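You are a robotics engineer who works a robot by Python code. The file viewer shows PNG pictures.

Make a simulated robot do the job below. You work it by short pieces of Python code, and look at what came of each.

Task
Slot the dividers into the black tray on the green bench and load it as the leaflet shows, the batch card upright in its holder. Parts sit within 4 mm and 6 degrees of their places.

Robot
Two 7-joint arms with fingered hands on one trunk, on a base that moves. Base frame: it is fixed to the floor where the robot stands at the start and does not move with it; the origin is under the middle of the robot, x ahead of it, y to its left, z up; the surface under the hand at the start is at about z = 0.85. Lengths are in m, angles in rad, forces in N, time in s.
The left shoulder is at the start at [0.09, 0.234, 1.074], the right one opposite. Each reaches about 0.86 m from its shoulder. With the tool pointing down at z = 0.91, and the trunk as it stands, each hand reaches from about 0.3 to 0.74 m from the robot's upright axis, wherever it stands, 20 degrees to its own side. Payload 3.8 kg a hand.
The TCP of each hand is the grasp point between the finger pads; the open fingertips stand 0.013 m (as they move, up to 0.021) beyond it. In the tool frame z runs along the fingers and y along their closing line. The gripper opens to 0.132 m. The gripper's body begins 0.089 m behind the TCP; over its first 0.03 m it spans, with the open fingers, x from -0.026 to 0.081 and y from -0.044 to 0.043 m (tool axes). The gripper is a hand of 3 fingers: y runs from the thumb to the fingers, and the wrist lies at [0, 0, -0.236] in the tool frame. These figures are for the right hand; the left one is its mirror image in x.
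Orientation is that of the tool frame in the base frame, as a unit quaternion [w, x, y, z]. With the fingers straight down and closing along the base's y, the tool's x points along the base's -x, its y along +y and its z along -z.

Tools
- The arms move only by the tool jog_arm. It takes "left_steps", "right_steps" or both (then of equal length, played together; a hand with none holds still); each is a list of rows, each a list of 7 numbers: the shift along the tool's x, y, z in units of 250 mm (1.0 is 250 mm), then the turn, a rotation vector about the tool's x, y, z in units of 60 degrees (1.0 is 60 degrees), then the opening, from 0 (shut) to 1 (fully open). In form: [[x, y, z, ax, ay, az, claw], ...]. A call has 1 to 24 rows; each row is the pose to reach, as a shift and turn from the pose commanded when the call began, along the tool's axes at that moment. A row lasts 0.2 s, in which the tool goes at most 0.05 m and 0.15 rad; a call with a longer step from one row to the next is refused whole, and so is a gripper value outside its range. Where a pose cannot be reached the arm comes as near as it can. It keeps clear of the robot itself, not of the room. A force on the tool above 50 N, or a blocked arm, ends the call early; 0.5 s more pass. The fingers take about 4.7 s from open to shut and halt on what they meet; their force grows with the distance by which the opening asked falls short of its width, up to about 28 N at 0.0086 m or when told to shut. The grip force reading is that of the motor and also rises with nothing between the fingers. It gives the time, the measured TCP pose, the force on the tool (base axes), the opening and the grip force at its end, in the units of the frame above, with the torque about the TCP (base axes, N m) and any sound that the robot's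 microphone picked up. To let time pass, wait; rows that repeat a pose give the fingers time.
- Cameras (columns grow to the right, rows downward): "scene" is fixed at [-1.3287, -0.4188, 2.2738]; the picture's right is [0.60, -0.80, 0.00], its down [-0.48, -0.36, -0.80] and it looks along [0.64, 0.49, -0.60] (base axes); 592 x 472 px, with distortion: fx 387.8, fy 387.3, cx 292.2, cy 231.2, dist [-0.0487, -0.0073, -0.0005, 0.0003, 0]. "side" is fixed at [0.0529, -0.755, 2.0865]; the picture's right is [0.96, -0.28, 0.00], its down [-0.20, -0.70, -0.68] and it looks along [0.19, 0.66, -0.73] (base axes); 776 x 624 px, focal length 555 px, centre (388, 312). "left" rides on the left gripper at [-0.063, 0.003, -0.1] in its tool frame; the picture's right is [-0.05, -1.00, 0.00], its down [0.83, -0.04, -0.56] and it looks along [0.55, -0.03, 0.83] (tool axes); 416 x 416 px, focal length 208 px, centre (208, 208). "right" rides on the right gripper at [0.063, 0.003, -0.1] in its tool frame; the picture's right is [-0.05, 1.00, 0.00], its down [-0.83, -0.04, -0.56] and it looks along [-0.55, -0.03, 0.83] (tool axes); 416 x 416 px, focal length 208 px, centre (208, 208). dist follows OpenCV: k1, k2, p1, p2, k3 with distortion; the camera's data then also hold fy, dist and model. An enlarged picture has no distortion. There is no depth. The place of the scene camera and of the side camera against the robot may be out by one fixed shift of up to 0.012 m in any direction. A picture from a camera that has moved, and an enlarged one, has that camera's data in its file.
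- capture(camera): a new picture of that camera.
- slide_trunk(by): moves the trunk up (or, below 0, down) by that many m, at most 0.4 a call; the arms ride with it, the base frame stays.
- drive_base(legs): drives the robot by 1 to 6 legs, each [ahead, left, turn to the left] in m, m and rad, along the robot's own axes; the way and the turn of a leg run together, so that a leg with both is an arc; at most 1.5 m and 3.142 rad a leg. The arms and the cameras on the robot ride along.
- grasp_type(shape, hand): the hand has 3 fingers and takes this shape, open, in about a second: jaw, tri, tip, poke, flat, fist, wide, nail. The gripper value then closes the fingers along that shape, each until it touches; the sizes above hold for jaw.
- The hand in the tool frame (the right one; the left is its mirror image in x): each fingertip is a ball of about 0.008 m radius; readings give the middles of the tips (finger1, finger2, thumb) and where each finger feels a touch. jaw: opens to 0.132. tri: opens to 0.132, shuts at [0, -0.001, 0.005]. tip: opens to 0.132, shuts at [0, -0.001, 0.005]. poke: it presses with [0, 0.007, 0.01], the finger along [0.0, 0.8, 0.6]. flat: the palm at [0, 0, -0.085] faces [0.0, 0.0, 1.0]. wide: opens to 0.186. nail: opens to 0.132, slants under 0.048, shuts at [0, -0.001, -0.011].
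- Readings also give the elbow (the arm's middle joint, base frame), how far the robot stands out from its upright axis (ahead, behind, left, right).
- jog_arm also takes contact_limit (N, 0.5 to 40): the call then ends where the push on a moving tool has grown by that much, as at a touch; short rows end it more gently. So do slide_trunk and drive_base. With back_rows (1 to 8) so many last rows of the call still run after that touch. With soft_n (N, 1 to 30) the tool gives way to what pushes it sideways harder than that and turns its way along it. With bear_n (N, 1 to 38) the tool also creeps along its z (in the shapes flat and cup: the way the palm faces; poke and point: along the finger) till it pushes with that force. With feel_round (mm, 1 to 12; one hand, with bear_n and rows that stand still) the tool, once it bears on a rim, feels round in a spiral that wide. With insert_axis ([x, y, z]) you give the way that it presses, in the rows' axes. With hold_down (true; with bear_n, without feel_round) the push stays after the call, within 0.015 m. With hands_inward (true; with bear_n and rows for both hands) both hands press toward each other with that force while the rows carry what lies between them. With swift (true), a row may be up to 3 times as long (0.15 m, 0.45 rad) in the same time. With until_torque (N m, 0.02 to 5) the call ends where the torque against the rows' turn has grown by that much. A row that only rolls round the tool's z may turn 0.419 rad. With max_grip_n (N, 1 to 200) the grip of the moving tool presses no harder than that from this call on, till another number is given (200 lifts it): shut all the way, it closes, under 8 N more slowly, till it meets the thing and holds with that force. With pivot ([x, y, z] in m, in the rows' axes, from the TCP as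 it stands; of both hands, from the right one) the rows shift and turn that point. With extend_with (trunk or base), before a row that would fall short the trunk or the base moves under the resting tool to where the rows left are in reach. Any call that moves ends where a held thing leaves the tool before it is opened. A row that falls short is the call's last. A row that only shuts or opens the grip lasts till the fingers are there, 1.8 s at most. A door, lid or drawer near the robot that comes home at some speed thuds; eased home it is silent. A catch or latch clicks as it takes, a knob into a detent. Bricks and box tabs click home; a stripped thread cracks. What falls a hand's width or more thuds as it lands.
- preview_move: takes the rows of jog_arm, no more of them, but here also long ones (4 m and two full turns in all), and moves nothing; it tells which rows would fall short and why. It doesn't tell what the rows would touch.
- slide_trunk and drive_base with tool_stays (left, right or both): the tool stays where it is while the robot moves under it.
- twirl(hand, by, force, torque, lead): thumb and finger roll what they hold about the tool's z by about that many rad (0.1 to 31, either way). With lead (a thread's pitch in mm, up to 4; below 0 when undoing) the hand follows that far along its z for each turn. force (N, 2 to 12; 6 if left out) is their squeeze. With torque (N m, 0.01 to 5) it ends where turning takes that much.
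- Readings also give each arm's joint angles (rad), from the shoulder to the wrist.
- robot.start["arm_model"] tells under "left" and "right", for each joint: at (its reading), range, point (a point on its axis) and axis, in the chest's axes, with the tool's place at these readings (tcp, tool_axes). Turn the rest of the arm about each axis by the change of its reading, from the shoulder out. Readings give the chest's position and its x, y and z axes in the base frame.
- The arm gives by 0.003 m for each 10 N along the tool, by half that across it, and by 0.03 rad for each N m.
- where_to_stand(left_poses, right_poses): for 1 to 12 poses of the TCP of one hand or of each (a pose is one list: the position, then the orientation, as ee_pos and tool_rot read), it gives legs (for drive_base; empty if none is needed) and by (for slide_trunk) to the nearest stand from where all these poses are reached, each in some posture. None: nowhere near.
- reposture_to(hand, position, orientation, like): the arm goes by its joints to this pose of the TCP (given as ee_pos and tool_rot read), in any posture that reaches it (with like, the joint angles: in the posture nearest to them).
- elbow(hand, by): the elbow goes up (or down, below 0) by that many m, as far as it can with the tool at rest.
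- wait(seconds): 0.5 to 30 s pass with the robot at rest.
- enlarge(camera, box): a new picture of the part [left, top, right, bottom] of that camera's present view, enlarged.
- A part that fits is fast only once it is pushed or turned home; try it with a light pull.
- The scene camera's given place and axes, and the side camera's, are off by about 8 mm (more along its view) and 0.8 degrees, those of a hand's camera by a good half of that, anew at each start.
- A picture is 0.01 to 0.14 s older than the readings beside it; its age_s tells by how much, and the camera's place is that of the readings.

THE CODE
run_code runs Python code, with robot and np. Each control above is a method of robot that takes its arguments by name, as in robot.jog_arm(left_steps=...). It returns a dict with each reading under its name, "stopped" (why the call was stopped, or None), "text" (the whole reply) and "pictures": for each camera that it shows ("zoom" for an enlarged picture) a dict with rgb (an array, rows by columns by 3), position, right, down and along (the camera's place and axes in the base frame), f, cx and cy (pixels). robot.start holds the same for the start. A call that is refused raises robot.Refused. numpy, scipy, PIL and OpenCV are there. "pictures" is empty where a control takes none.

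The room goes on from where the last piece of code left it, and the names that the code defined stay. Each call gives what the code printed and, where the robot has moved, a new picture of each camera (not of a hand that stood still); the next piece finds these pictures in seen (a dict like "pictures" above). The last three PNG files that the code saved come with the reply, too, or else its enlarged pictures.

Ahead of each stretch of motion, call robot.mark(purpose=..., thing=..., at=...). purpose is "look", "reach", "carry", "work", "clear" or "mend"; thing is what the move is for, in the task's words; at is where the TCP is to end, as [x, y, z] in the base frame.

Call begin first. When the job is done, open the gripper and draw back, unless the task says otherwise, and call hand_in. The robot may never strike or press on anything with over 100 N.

Request:
begin()

```text
The code runs in /workdir/runs/start0.
time_s: 0.0
left_ee_pos: [0.3573, 0.2558, 1.0781]
left_tool_rot: [0.0, -0.001, 1.0, 0.0]
left_contact_force: [0.4, 0.3, 0.0]
left_moment: [-0.02, -0.04, -0.01]
left_opening: 0.132
left_finger_force: 0.0
left_shape: jaw
left_fingertips: [[-0.0119, 0.0734, 0.0048], [0.0116, 0.0747, 0.0055], [0.0, -0.0757, 0.0042]]
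left_joint angles: [2.068, 1.541, -0.763, 2.098, -0.939, 2.011, -0.319]
left_elbow: [0.2536, 0.4987, 1.1699]
right_ee_pos: [0.2942, -0.0766, 1.1817]
right_tool_rot: [0.0, 0.0, 1.0, 0.0]
right_contact_force: [0.3, -1.0, 0.4]
right_moment: [0.0, -0.04, 0.01]
right_opening: 0.1317
right_finger_force: 0.1
right_shape: jaw
right_fingertips: [[0.0112, 0.0739, 0.005], [-0.012, 0.0743, 0.0053], [-0.0005, -0.0758, 0.0042]]
right_joint angles: [2.581, 0.963, -0.908, 1.836, 2.4, -2.011, 0.209]
right_elbow: [0.3301, -0.3359, 1.2714]
trunk travel left (down, up): [-0.367, 0.115]
robot x, y, heading: [0.0021, 0.0023, -0.0]
stands out: [0.445, 0.28, 0.566, 0.404]
chest position: [0.0437, 0.0001, 1.0662]
chest axes: [[0.8862, 0.0, -0.4633], [0.0, 1.0, 0.0], [0.4633, 0.0, 0.8862]]
at 0 s; pictures: scene, right, left, side
```

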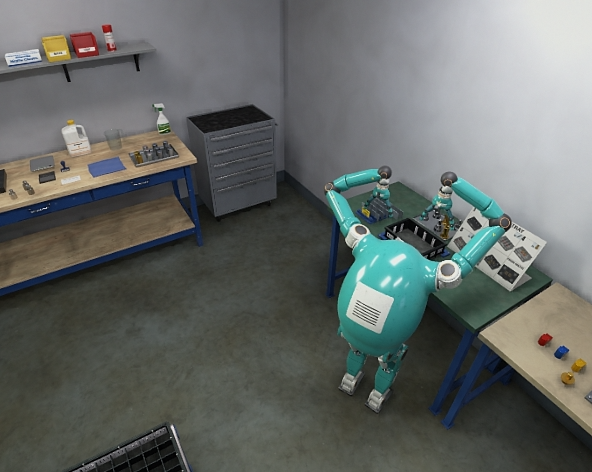

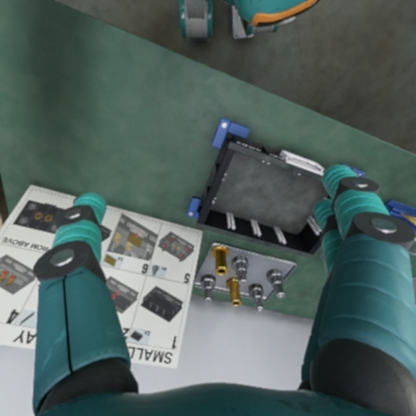

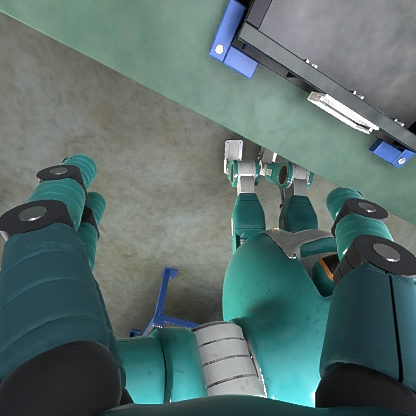

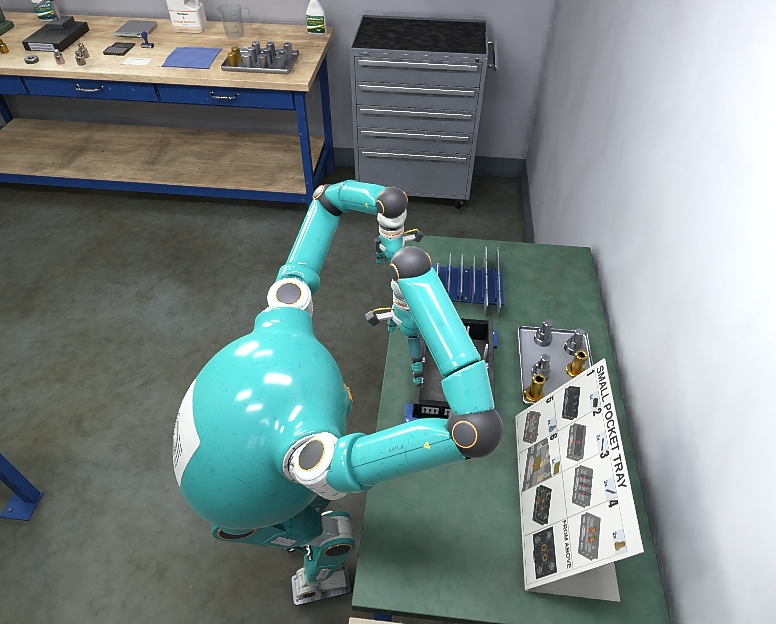

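```python
from PIL import Image
print(robot.start.keys())
for k,v in robot.start['pictures'].items():
    print(k,{a:(b if a!='rgb' else b.shape) for a,b in v.items()})
def save(p,name):
    Image.fromarray(p['rgb']).save(name)
def Z(cam,box,name):
    r=robot.enlarge(camera=cam,box=box); p=r['pictures']['zoom']; save(p,name); return p
a=Z('side',[500,350,660,610],'z1.png'); print({k:(b if k!='rgb' else b.shape) for k,b in a.items()})
b=Z('scene',[440,200,560,300],'z2.png')
c=Z('right',[0,175,210,385],'z3.png')
```

```text
dict_keys(['stopped', 'text', 'time_s', 'left_ee_pos', 'left_tool_rot', 'left_contact_force', 'left_moment', 'left_opening', 'left_finger_force', 'left_shape', 'left_fingertips', 'left_joint angles', 'left_elbow', 'right_ee_pos', 'right_tool_rot', 'right_contact_force', 'right_moment', 'right_opening', 'right_finger_force', 'right_shape', 'right_fingertips', 'right_joint angles', 'right_elbow', 'trunk travel left (down, up)', 'robot x, y, heading', 'stands out', 'chest position', 'chest axes', 'pictures', 'arm_model'])
scene {'position': array([-1.3287, -0.4188,  2.2738]), 'right': array([ 0.6048, -0.7964,  0.    ]), 'down': array([-0.4751, -0.3609, -0.8025]), 'along': array([ 0.6391,  0.4854, -0.5966]), 'f': 387.8, 'cx': 292.2, 'cy': 231.2, 'fy': 387.3, 'dist': array([-0.0487, -0.0073, -0.0005,  0.0003,  0.    ]), 'model': 'radial', 'age_s': 0.046, 'rgb': (472, 592, 3)}
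right {'position': array([ 0.2317, -0.0724,  1.2823]), 'right': array([0.0524, 0.9987, 0.0012]), 'down': array([ 0.8303, -0.0442,  0.5555]), 'along': array([ 0.5548, -0.0281, -0.8315]), 'f': 207.8, 'cx': 208.0, 'cy': 208.0, 'age_s': 0.033, 'rgb': (416, 416, 3)}
left {'position': array([0.4212, 0.2571, 1.1785]), 'right': array([ 0.0532, -0.9986,  0.0011]), 'down': array([-0.8308, -0.0435,  0.555 ]), 'along': array([-0.5541, -0.0305, -0.8319]), 'f': 207.8, 'cx': 208.0, 'cy': 208.0, 'age_s': 0.025, 'rgb': (416, 416, 3)}
side {'position': array([ 0.0529, -0.755 ,  2.0865]), 'right': array([ 0.9612, -0.276 ,  0.    ]), 'down': array([-0.2016, -0.702 , -0.6831]), 'along': array([ 0.1885,  0.6565, -0.7303]), 'f': 554.8, 'cx': 388.0, 'cy': 312.0, 'age_s': 0.019, 'rgb': (624, 776, 3)}
{'position': array([ 0.0529, -0.755 ,  2.0865]), 'right': array([ 0.9612, -0.276 ,  0.    ]), 'down': array([-0.2016, -0.702 , -0.6831]), 'along': array([ 0.1885,  0.6565, -0.7303]), 'f': 1331.6, 'cx': -72.8, 'cy': -91.2, 'age_s': 0.019, 'rgb': (624, 776, 3)}
at 0 s; pictures: z1.png, z2.png, z3.png
```

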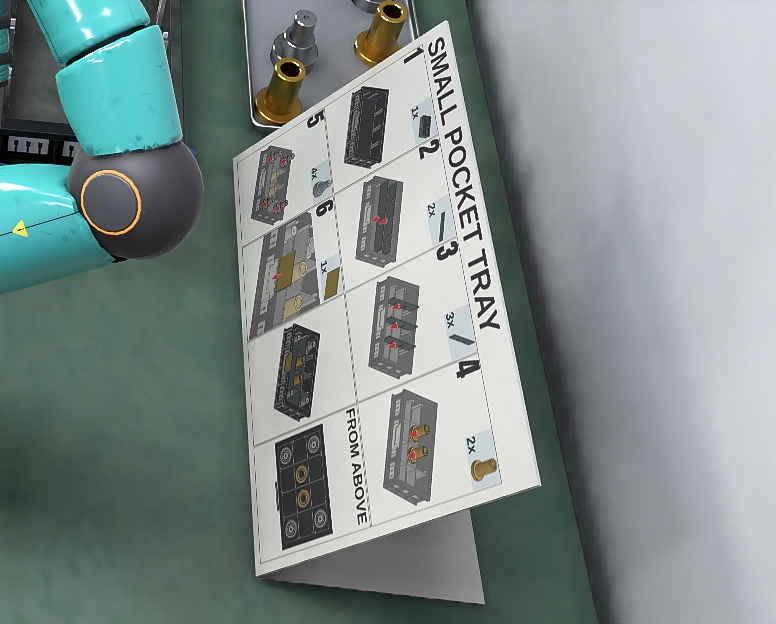

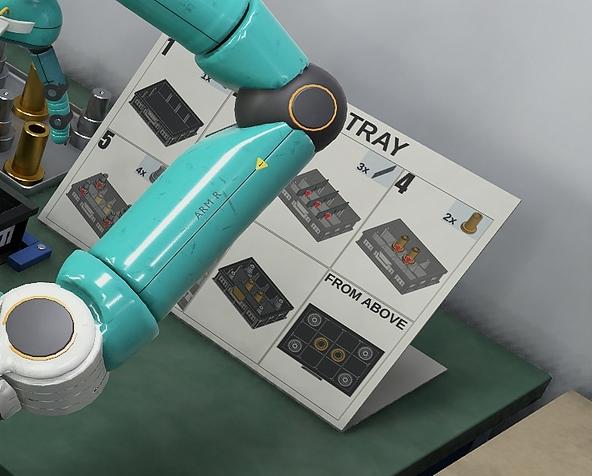

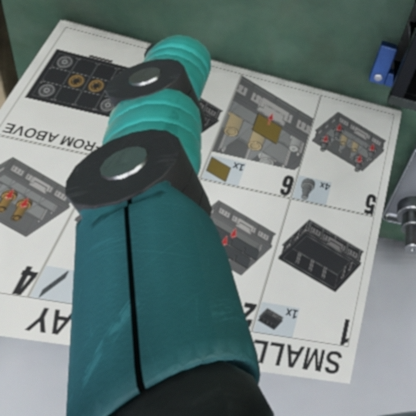

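```python
import cv2
def ray(p,u,v):
    d=p['along']+p['right']*(u-p['cx'])/p['f']+p['down']*(v-p['cy'])/p.get('fy',p['f'])
    return d/np.linalg.norm(d)
def proj(p,X):
    d=np.asarray(X,float)-p['position']
    z=d@p['along']
    return np.stack([p['cx']+p['f']*(d@p['right'])/z, p['cy']+p.get('fy',p['f'])*(d@p['down'])/z],-1)
def onz(p,u,v,z):
    d=ray(p,u,v); return p['position']+d*(z-p['position'][2])/d[2]
def tri(obs):
    A=np.zeros((3,3));b=np.zeros(3)
    for p,u,v in obs:
        d=ray(p,u,v);M=np.eye(3)-np.outer(d,d);A+=M;b+=M@p['position']
    X=np.linalg.solve(A,b)
    return X,[np.round(proj(p,X)-[u,v],1) for p,u,v in obs]
S=robot.start['pictures']['side']
def mosaic(cam,box,scale=6):
    base=robot.start['pictures'][cam]; H,W=base['rgb'].shape[:2]
    w,h=W/scale,H/scale
    out=np.zeros((int((box[3]-box[1])*scale),int((box[2]-box[0])*scale),3),np.uint8)
    big={k:base[k] for k in ['position','right','down','along']}
    big['f']=base['f']*scale; big['cx']=(base['cx']-box[0])*scale; big['cy']=(base['cy']-box[1])*scale
    y=box[1]
    while y<box[3]:
        x=box[0]
        while x<box[2]:
            x0=min(x,W-w);y0=min(y,H-h)
            p=robot.enlarge(camera=cam,box=[x0,y0,x0+w,y0+h])['pictures']['zoom']
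            s=big['f']/p['f']
            M=np.array([[s,0,big['cx']-s*p['cx']],[0,s,big['cy']-s*p['cy']]])
            im=cv2.warpAffine(p['rgb'],M,(out.shape[1],out.shape[0]))
            m=cv2.warpAffine(np.ones(p['rgb'].shape[:2],np.float32),M,(out.shape[1],out.shape[0]))>0.999
            out[m]=im[m]
            x+=w-2
        y+=h-2
    big['rgb']=out
    return big
L=mosaic('side',[500,350,660,610])
save(L,'leaf.png')
k=6/2.4
src=np.float32([[447,20],[541,485],[256,577],[233,160]])
# convert zoom a coords to L coords
src=np.float32([[ (u-a['cx'])/a['f']*L['f']+L['cx'], (v-a['cy'])/a['f']*L['f']+L['cy']] for u,v in src])
dst=np.float32([[0,0],[1600,0],[1600,1130],[0,1130]])
R=cv2.warpPerspective(L['rgb'],cv2.getPerspectiveTransform(src,dst),(1600,1130),flags=cv2.INTER_CUBIC)
Image.fromarray(R).save('leaf_rect.png')
B=mosaic('side',[370,220,620,440]); save(B,'bench.png')
```

```text
at 0 s; pictures: leaf.png, leaf_rect.png, bench.png
```

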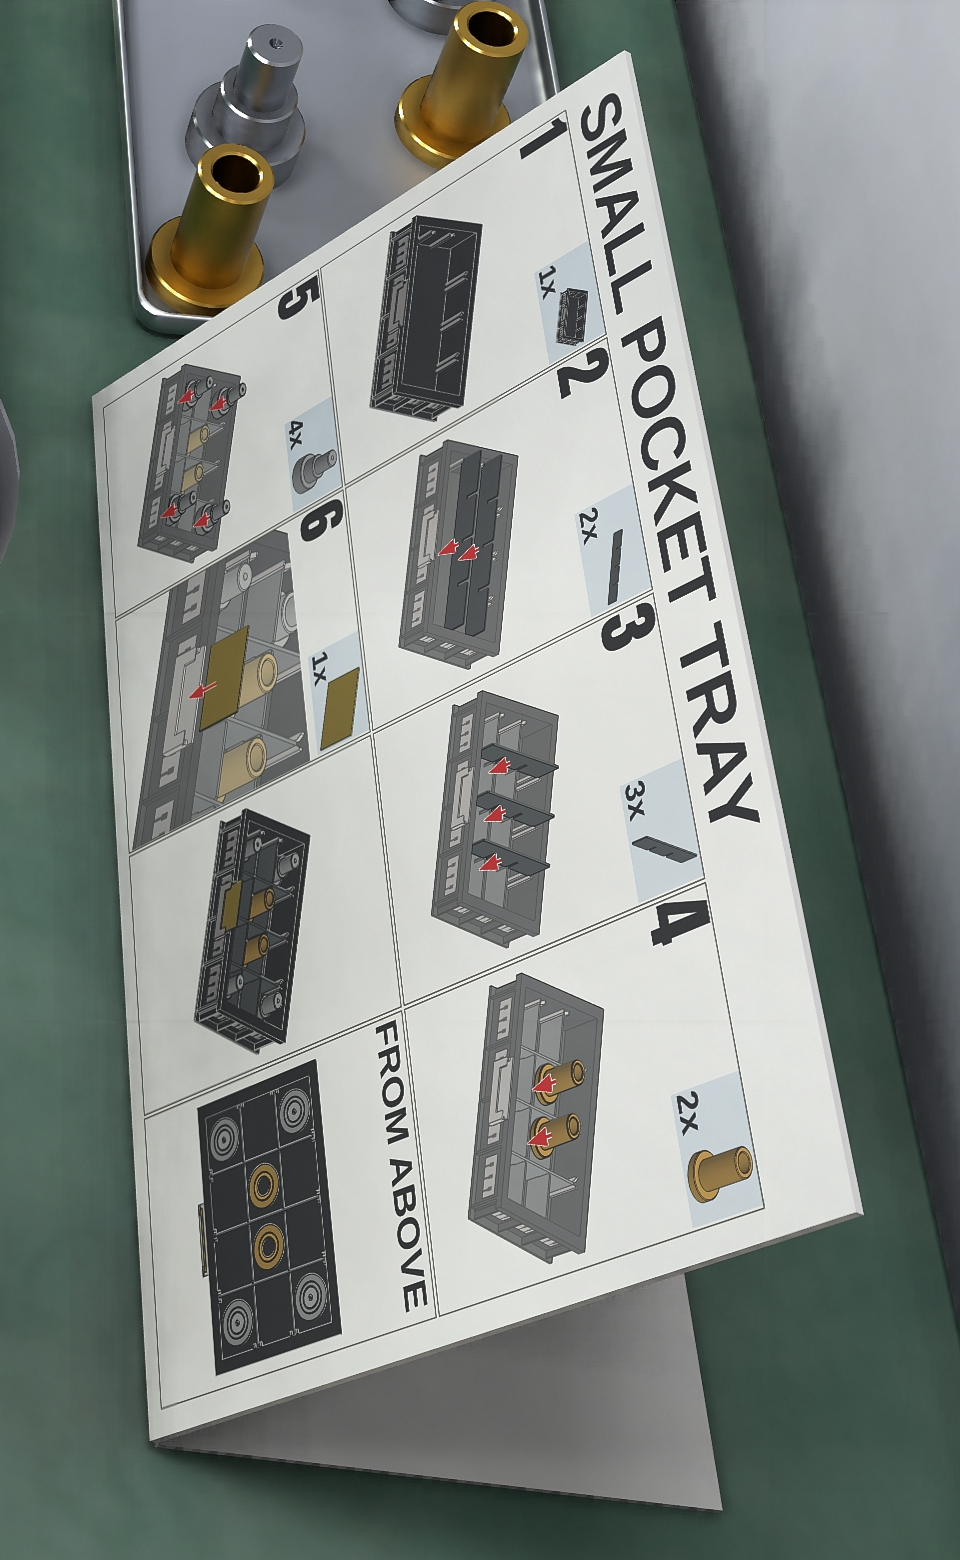

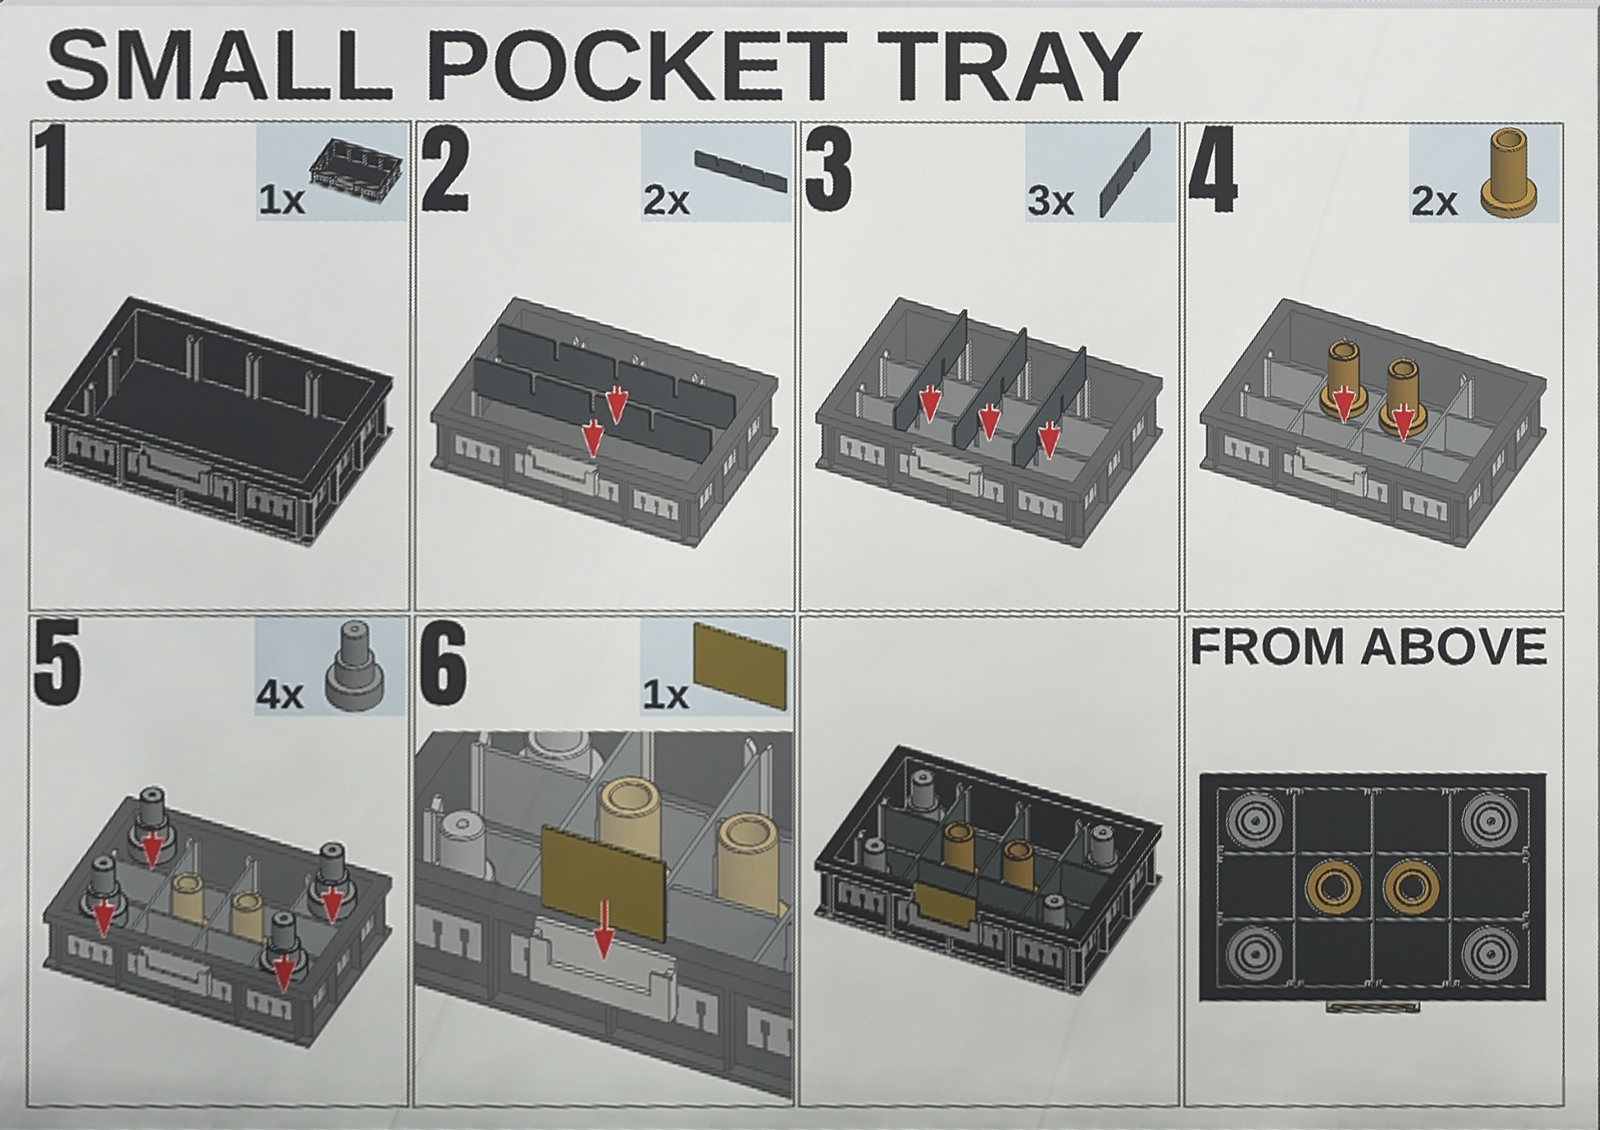

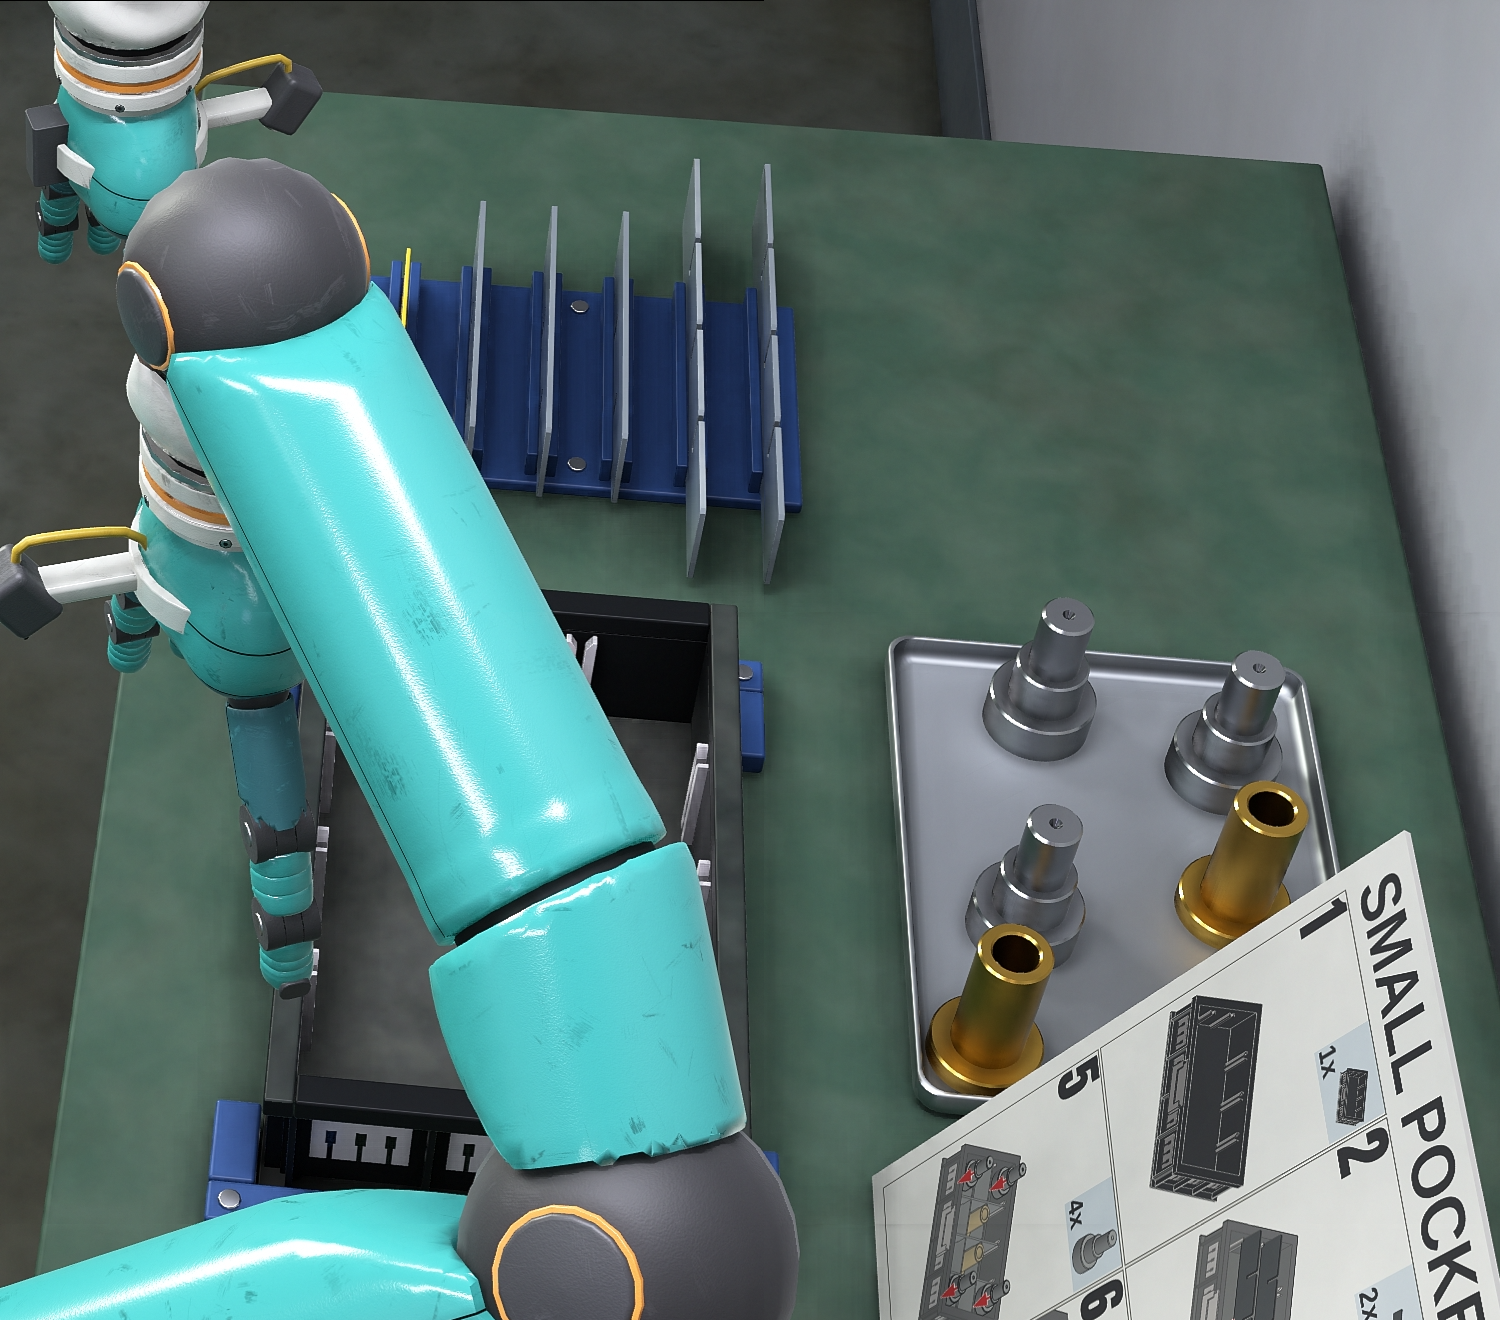

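```python
R0=mosaic('right',[170,100,416,330],5); save(R0,'r0.png')
L0=mosaic('left',[190,0,416,190],5); save(L0,'l0.png')
p=robot.enlarge(camera='scene',box=[345,170,475,275])['pictures']['zoom']
print({k:(b if k!='rgb' else b.shape) for k,b in p.items()})
C0=mosaic('scene',[340,165,480,280],8); save(C0,'c0.png')
```

```text
{'position': array([-1.3287, -0.4188,  2.2738]), 'right': array([ 0.6048, -0.7964,  0.    ]), 'down': array([-0.4751, -0.3609, -0.8025]), 'along': array([ 0.6391,  0.4854, -0.5966]), 'f': 1734.7, 'cx': -236.3, 'cy': 277.4, 'age_s': 0.046, 'rgb': (476, 592, 3)}
at 0 s; pictures: r0.png, l0.png, c0.png
```

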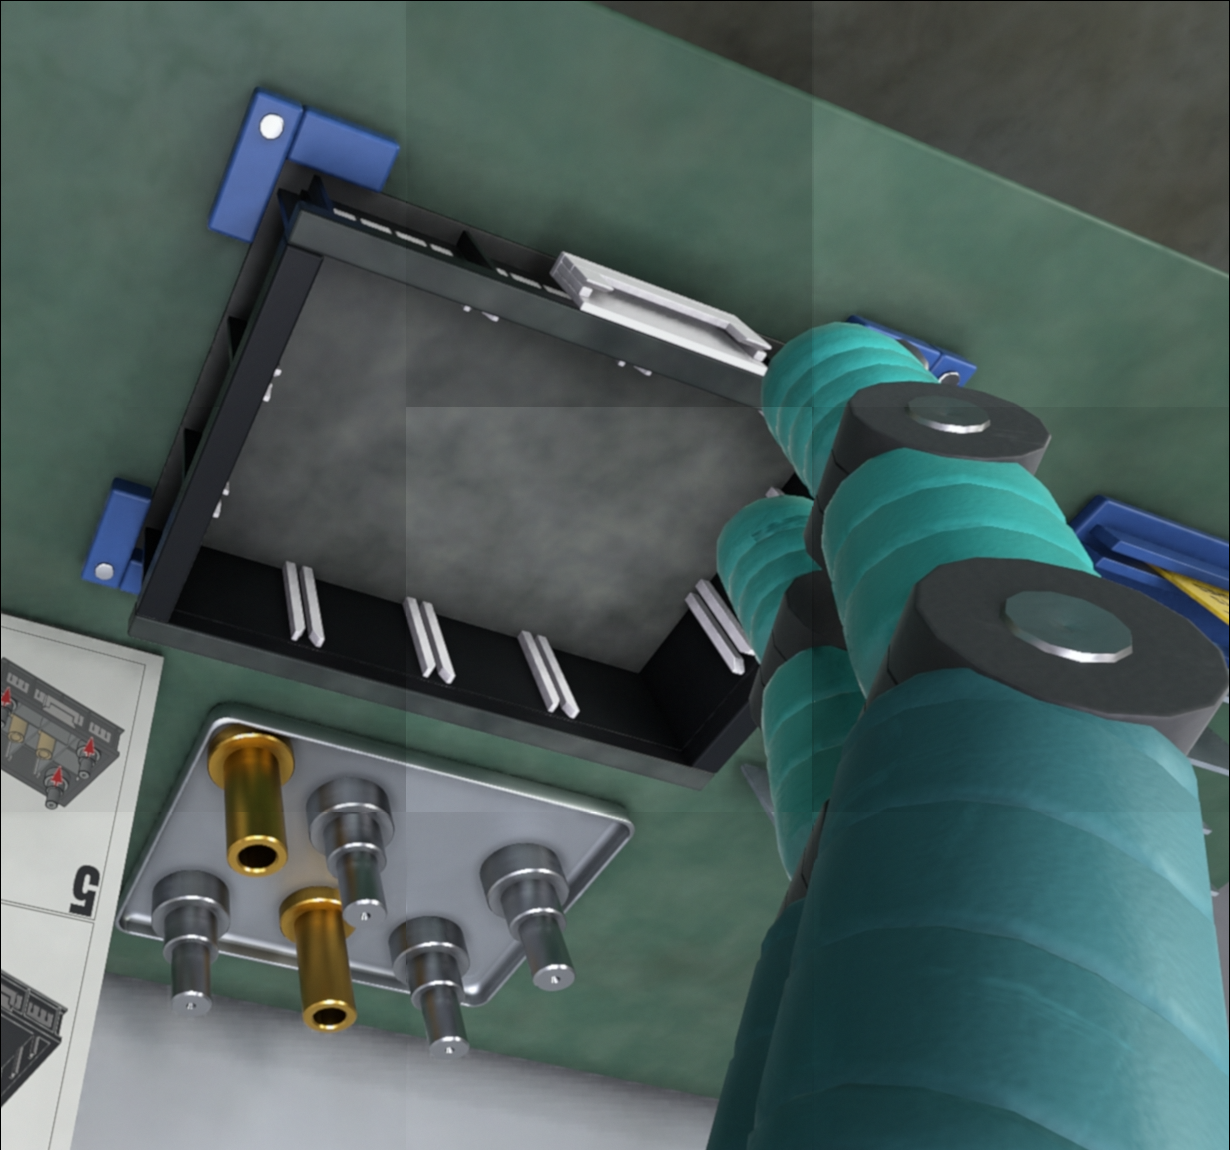

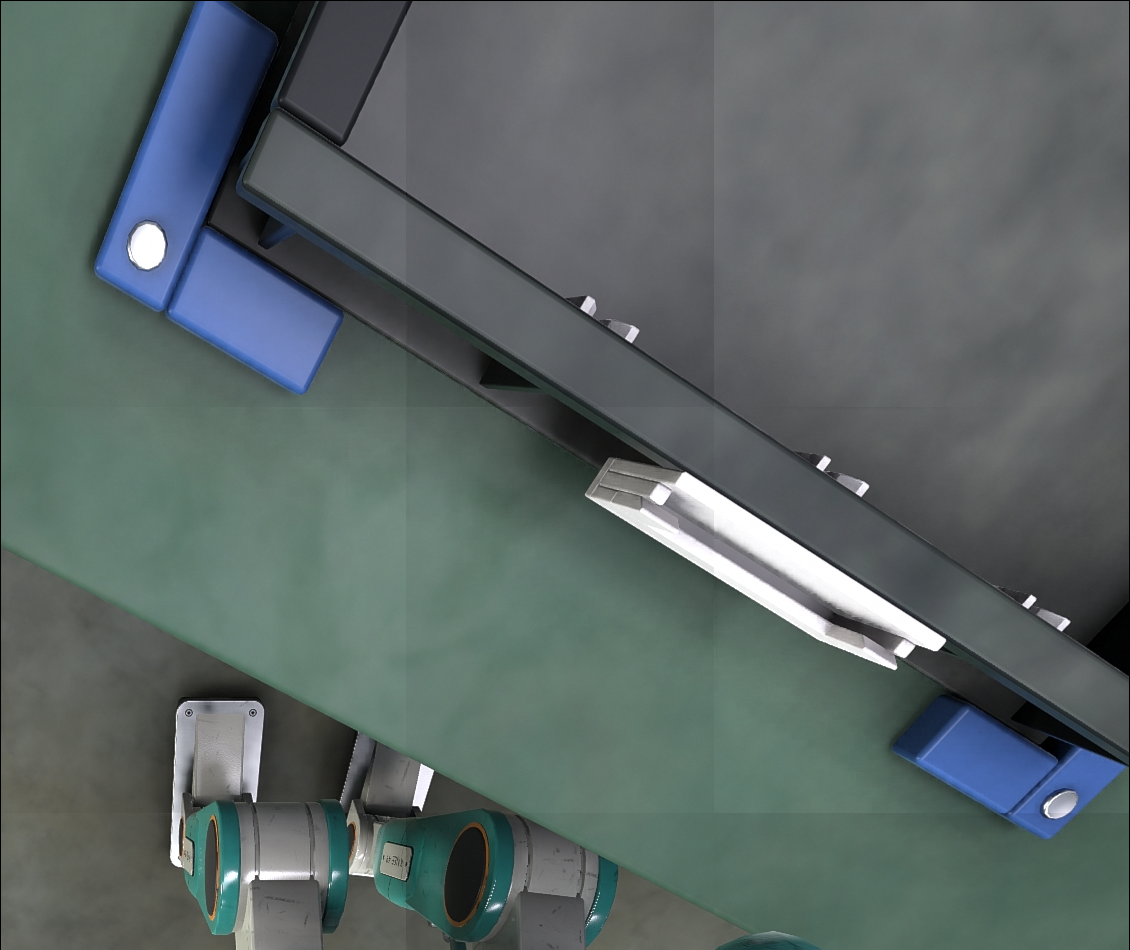

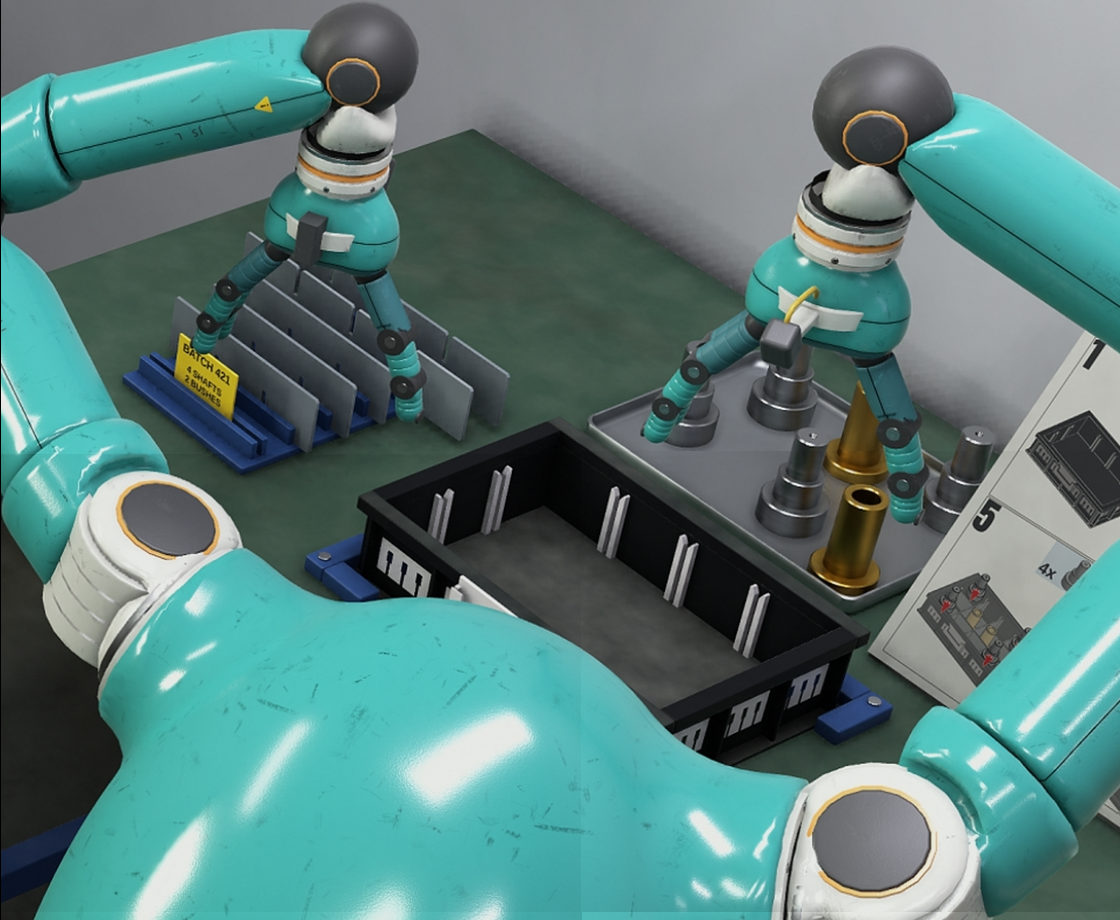

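```python
np.set_printoptions(precision=4,suppress=True,linewidth=160)
pts={
'screwNR':[(R0,272,126),(L0,1059,803),(B,229,1198)],
'screwNL':[(R0,949,381),(L0,147,245),(C0,324,556)],
'screwFR':[(R0,104,571),(C0,874,701)],
'cNR':[(R0,301,205),(B,264,1101)],
'cFR':[(R0,129,636),(C0,869,634)],
'cFL':[(R0,700,789),(B,738,605),(C0,556,420)],
'cNL':[(L0,241,186),(C0,358,497)],
'brass1':[(R0,257,855),(B,1016,953),(C0,866,496)],
'brass2':[(R0,329,1015),(B,1271,809)],
'st1':[(R0,365,914),(B,1056,824),(C0,812,436)],
'st2':[(R0,553,978),(B,1068,615)],
'st3':[(R0,449,1049),(B,1260,667)],
'st4':[(R0,192,1004),(C0,978,433)],
'cardtopL':[(B,409,249),(C0,180,334)],
's1topL':[(B,483,202),(C0,178,296)],
'l1topR':[(B,702,513),(C0,473,388)],
'l2topR':[(B,781,519),(C0,508,373)],
'l1botR':[(B,690,577),(C0,463,441)],
}
for k,o in pts.items():
    X,e=tri(o);print(k,X,e)
print(robot.start['arm_model'])
```

```text
screwNR [ 0.3174 -0.0433  0.8767] [array([ 7.5, -6.4]), array([-7.1, 13.9]), array([16.5,  3.9])]
screwNL [0.4394 0.2521 0.8851] [array([37.4, 10.1]), array([-31.9,   6.2]), array([20.3, 17.4])]
screwFR [ 0.4839 -0.1194  0.9218] [array([ 5.5, -4.7]), array([ 4.6, -1.2])]
cNR [ 0.3257 -0.0421  0.9489] [array([-0.9, -8.1]), array([ 5.4, -2.7])]
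cFR [ 0.4724 -0.1053  0.9806] [array([ 5.4, -5.1]), array([ 4.1, -1.3])]
cFL [0.6266 0.1683 0.9368] [array([32.2, 11.6]), array([ 5.3, -6.9]), array([12.6, 19.2])]
cNL [0.44   0.242  0.9589] [array([-55.8,  30.7]), array([13.8, -0.2])]
brass1 [ 0.6483 -0.0543  0.9523] [array([14.4, 17.7]), array([ -7.6, -13.9]), array([11.8, 19.3])]
brass2 [ 0.7945 -0.0189  0.9405] [array([5.1, 5.3]), array([-1. ,  8.8])]
st1 [0.6972 0.0025 0.9524] [array([18.5, 17.6]), array([ -4.3, -11.9]), array([12.3, 20.2])]
st2 [0.7586 0.1035 0.9458] [array([8.7, 6.7]), array([ 0.4, 11.5])]
st3 [0.829  0.0529 0.9436] [array([7. , 6.2]), array([-0. , 10.8])]
st4 [ 0.6831 -0.0949  1.0102] [array([-0.1, 25. ]), array([-6.4, 13.7])]
cardtopL [0.566  0.4604 0.9346] [array([  1.5, -22.6]), array([ 5.1, 13.8])]
s1topL [0.6188 0.4906 0.9304] [array([  1.7, -24.1]), array([ 5.3, 14.8])]
l1topR [0.64   0.2454 0.931 ] [array([  1.4, -25.6]), array([ 6.5, 14.7])]
l2topR [0.6758 0.2324 0.9304] [array([  1.4, -26.9]), array([ 6.8, 15.3])]
l1botR [0.6404 0.2459 0.8825] [array([  1.1, -22.2]), array([ 5.9, 12.8])]
{'left': {'at': [2.06769, 1.54165, -0.76288, 2.09858, -0.93969, 2.00992, -0.32009], 'range': [[-1.15192, 2.96706], [-0.40143, 2.56563], [-2.56563, 2.56563], [0.03491, 2.51327], [-2.86234, 2.86234], [-2.00713, 2.00713], [-3.00197, 3.00197]], 'point': [[0.02, 0.1739, 0.0], [0.0379, 0.234, 0.0288], [0.0654, 0.317, 0.0701], [0.1363, 0.4962, 0.1912], [0.1523, 0.4291, 0.2632], [0.1636, 0.2553, 0.3663], [0.1891, 0.2553, 0.3176]], 'axis': [[0.0, -0.9553, -0.2955], [-0.4768, -0.2598, 0.8398], [-0.2841, -0.8586, -0.4269], [0.9308, -0.14, -0.3378], [-0.0559, 0.8585, -0.5098], [0.8409, 0.3157, 0.4396], [-0.4635, 0.0007, 0.8861]], 'slides': [False, False, False, False, False, False, False], 'tcp': [0.2732, 0.2551, 0.1569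], 'tool_axes': [[-0.8861, -0.0011, -0.4635], [-0.0007, 1.0, -0.0012], [0.4635, -0.0007, -0.8861]]}, 'right': {'at': [2.58169, 0.96412, -0.90757, 1.83539, 2.3993, -2.0101, 0.20961], 'range': [[-1.15192, 2.96706], [-0.40143, 2.56563], [-2.56563, 2.56563], [0.03491, 2.51327], [-2.86234, 2.86234], [-2.00713, 2.00713], [-3.00197, 3.00197]], 'point': [[0.02, -0.1739, 0.0], [0.0308, -0.2318, 0.036], [0.0713, -0.2697, 0.1153], [0.1579, -0.3341, 0.3157], [0.1331, -0.2547, 0.3707], [0.0594, -0.0755, 0.4293], [0.0849, -0.0755, 0.3806]], 'axis': [[0.0, -0.9553, 0.2955], [0.8473, -0.1569, -0.5074], [0.4182, -0.3917, 0.8196], [-0.8692, -0.4346, 0.2358], [-0.364, 0.8852, 0.2896], [0.8668, 0.2081, 0.4532], [0.4633, 0.0001, -0.8862]], 'slides': [False, False, False, False, False, False, False], 'tcp': [0.1689, -0.0755, 0.2199], 'tool_axes': [[-0.8862, 0.0, -0.4633], [0.0, 1.0, 0.0], [0.4633, 0.0001, -0.8862]]}}
at 0 s; pictures: none, as the robot has not moved
```

```python
from PIL import ImageDraw
def crop(p,box,s,name,marks=None,lines=None,gamma=1.0,step=None):
    x0,y0,x1,y1=box
    a=p['rgb']
    if gamma!=1.0: a=(255*(a/255.)**gamma).astype(np.uint8)
    im=Image.fromarray(a).crop(box).resize((int((x1-x0)*s),int((y1-y0)*s)),Image.BICUBIC)
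    d=ImageDraw.Draw(im)
    st=step or (50 if (x1-x0)>300 else 20)
    for x in range((x0//st+1)*st,x1,st):
        d.line([((x-x0)*s,0),((x-x0)*s,8)],fill='yellow');d.text(((x-x0)*s+2,8),str(x),fill='yellow')
    for y in range((y0//st+1)*st,y1,st):
        d.line([(0,(y-y0)*s),(8,(y-y0)*s)],fill='yellow');d.text((10,(y-y0)*s-5),str(y),fill='yellow')
    if marks is not None:
        for u,v in marks:
            u=(u-x0)*s;v=(v-y0)*s
            d.line([(u-5,v),(u+5,v)],fill='red');d.line([(u,v-5),(u,v+5)],fill='red')
    if lines is not None:
        for l in lines:
            d.line([((u-x0)*s,(v-y0)*s) for u,v in l],fill='red')
    im.save(name)
crop(C0,(100,200,540,500),3.5,'a.png')
crop(B,(360,130,840,620),2.8,'b.png')
crop(R0,(100,60,800,800),2,'c.png',gamma=0.6)
```

```text
at 0 s; pictures: a.png, b.png, c.png
```

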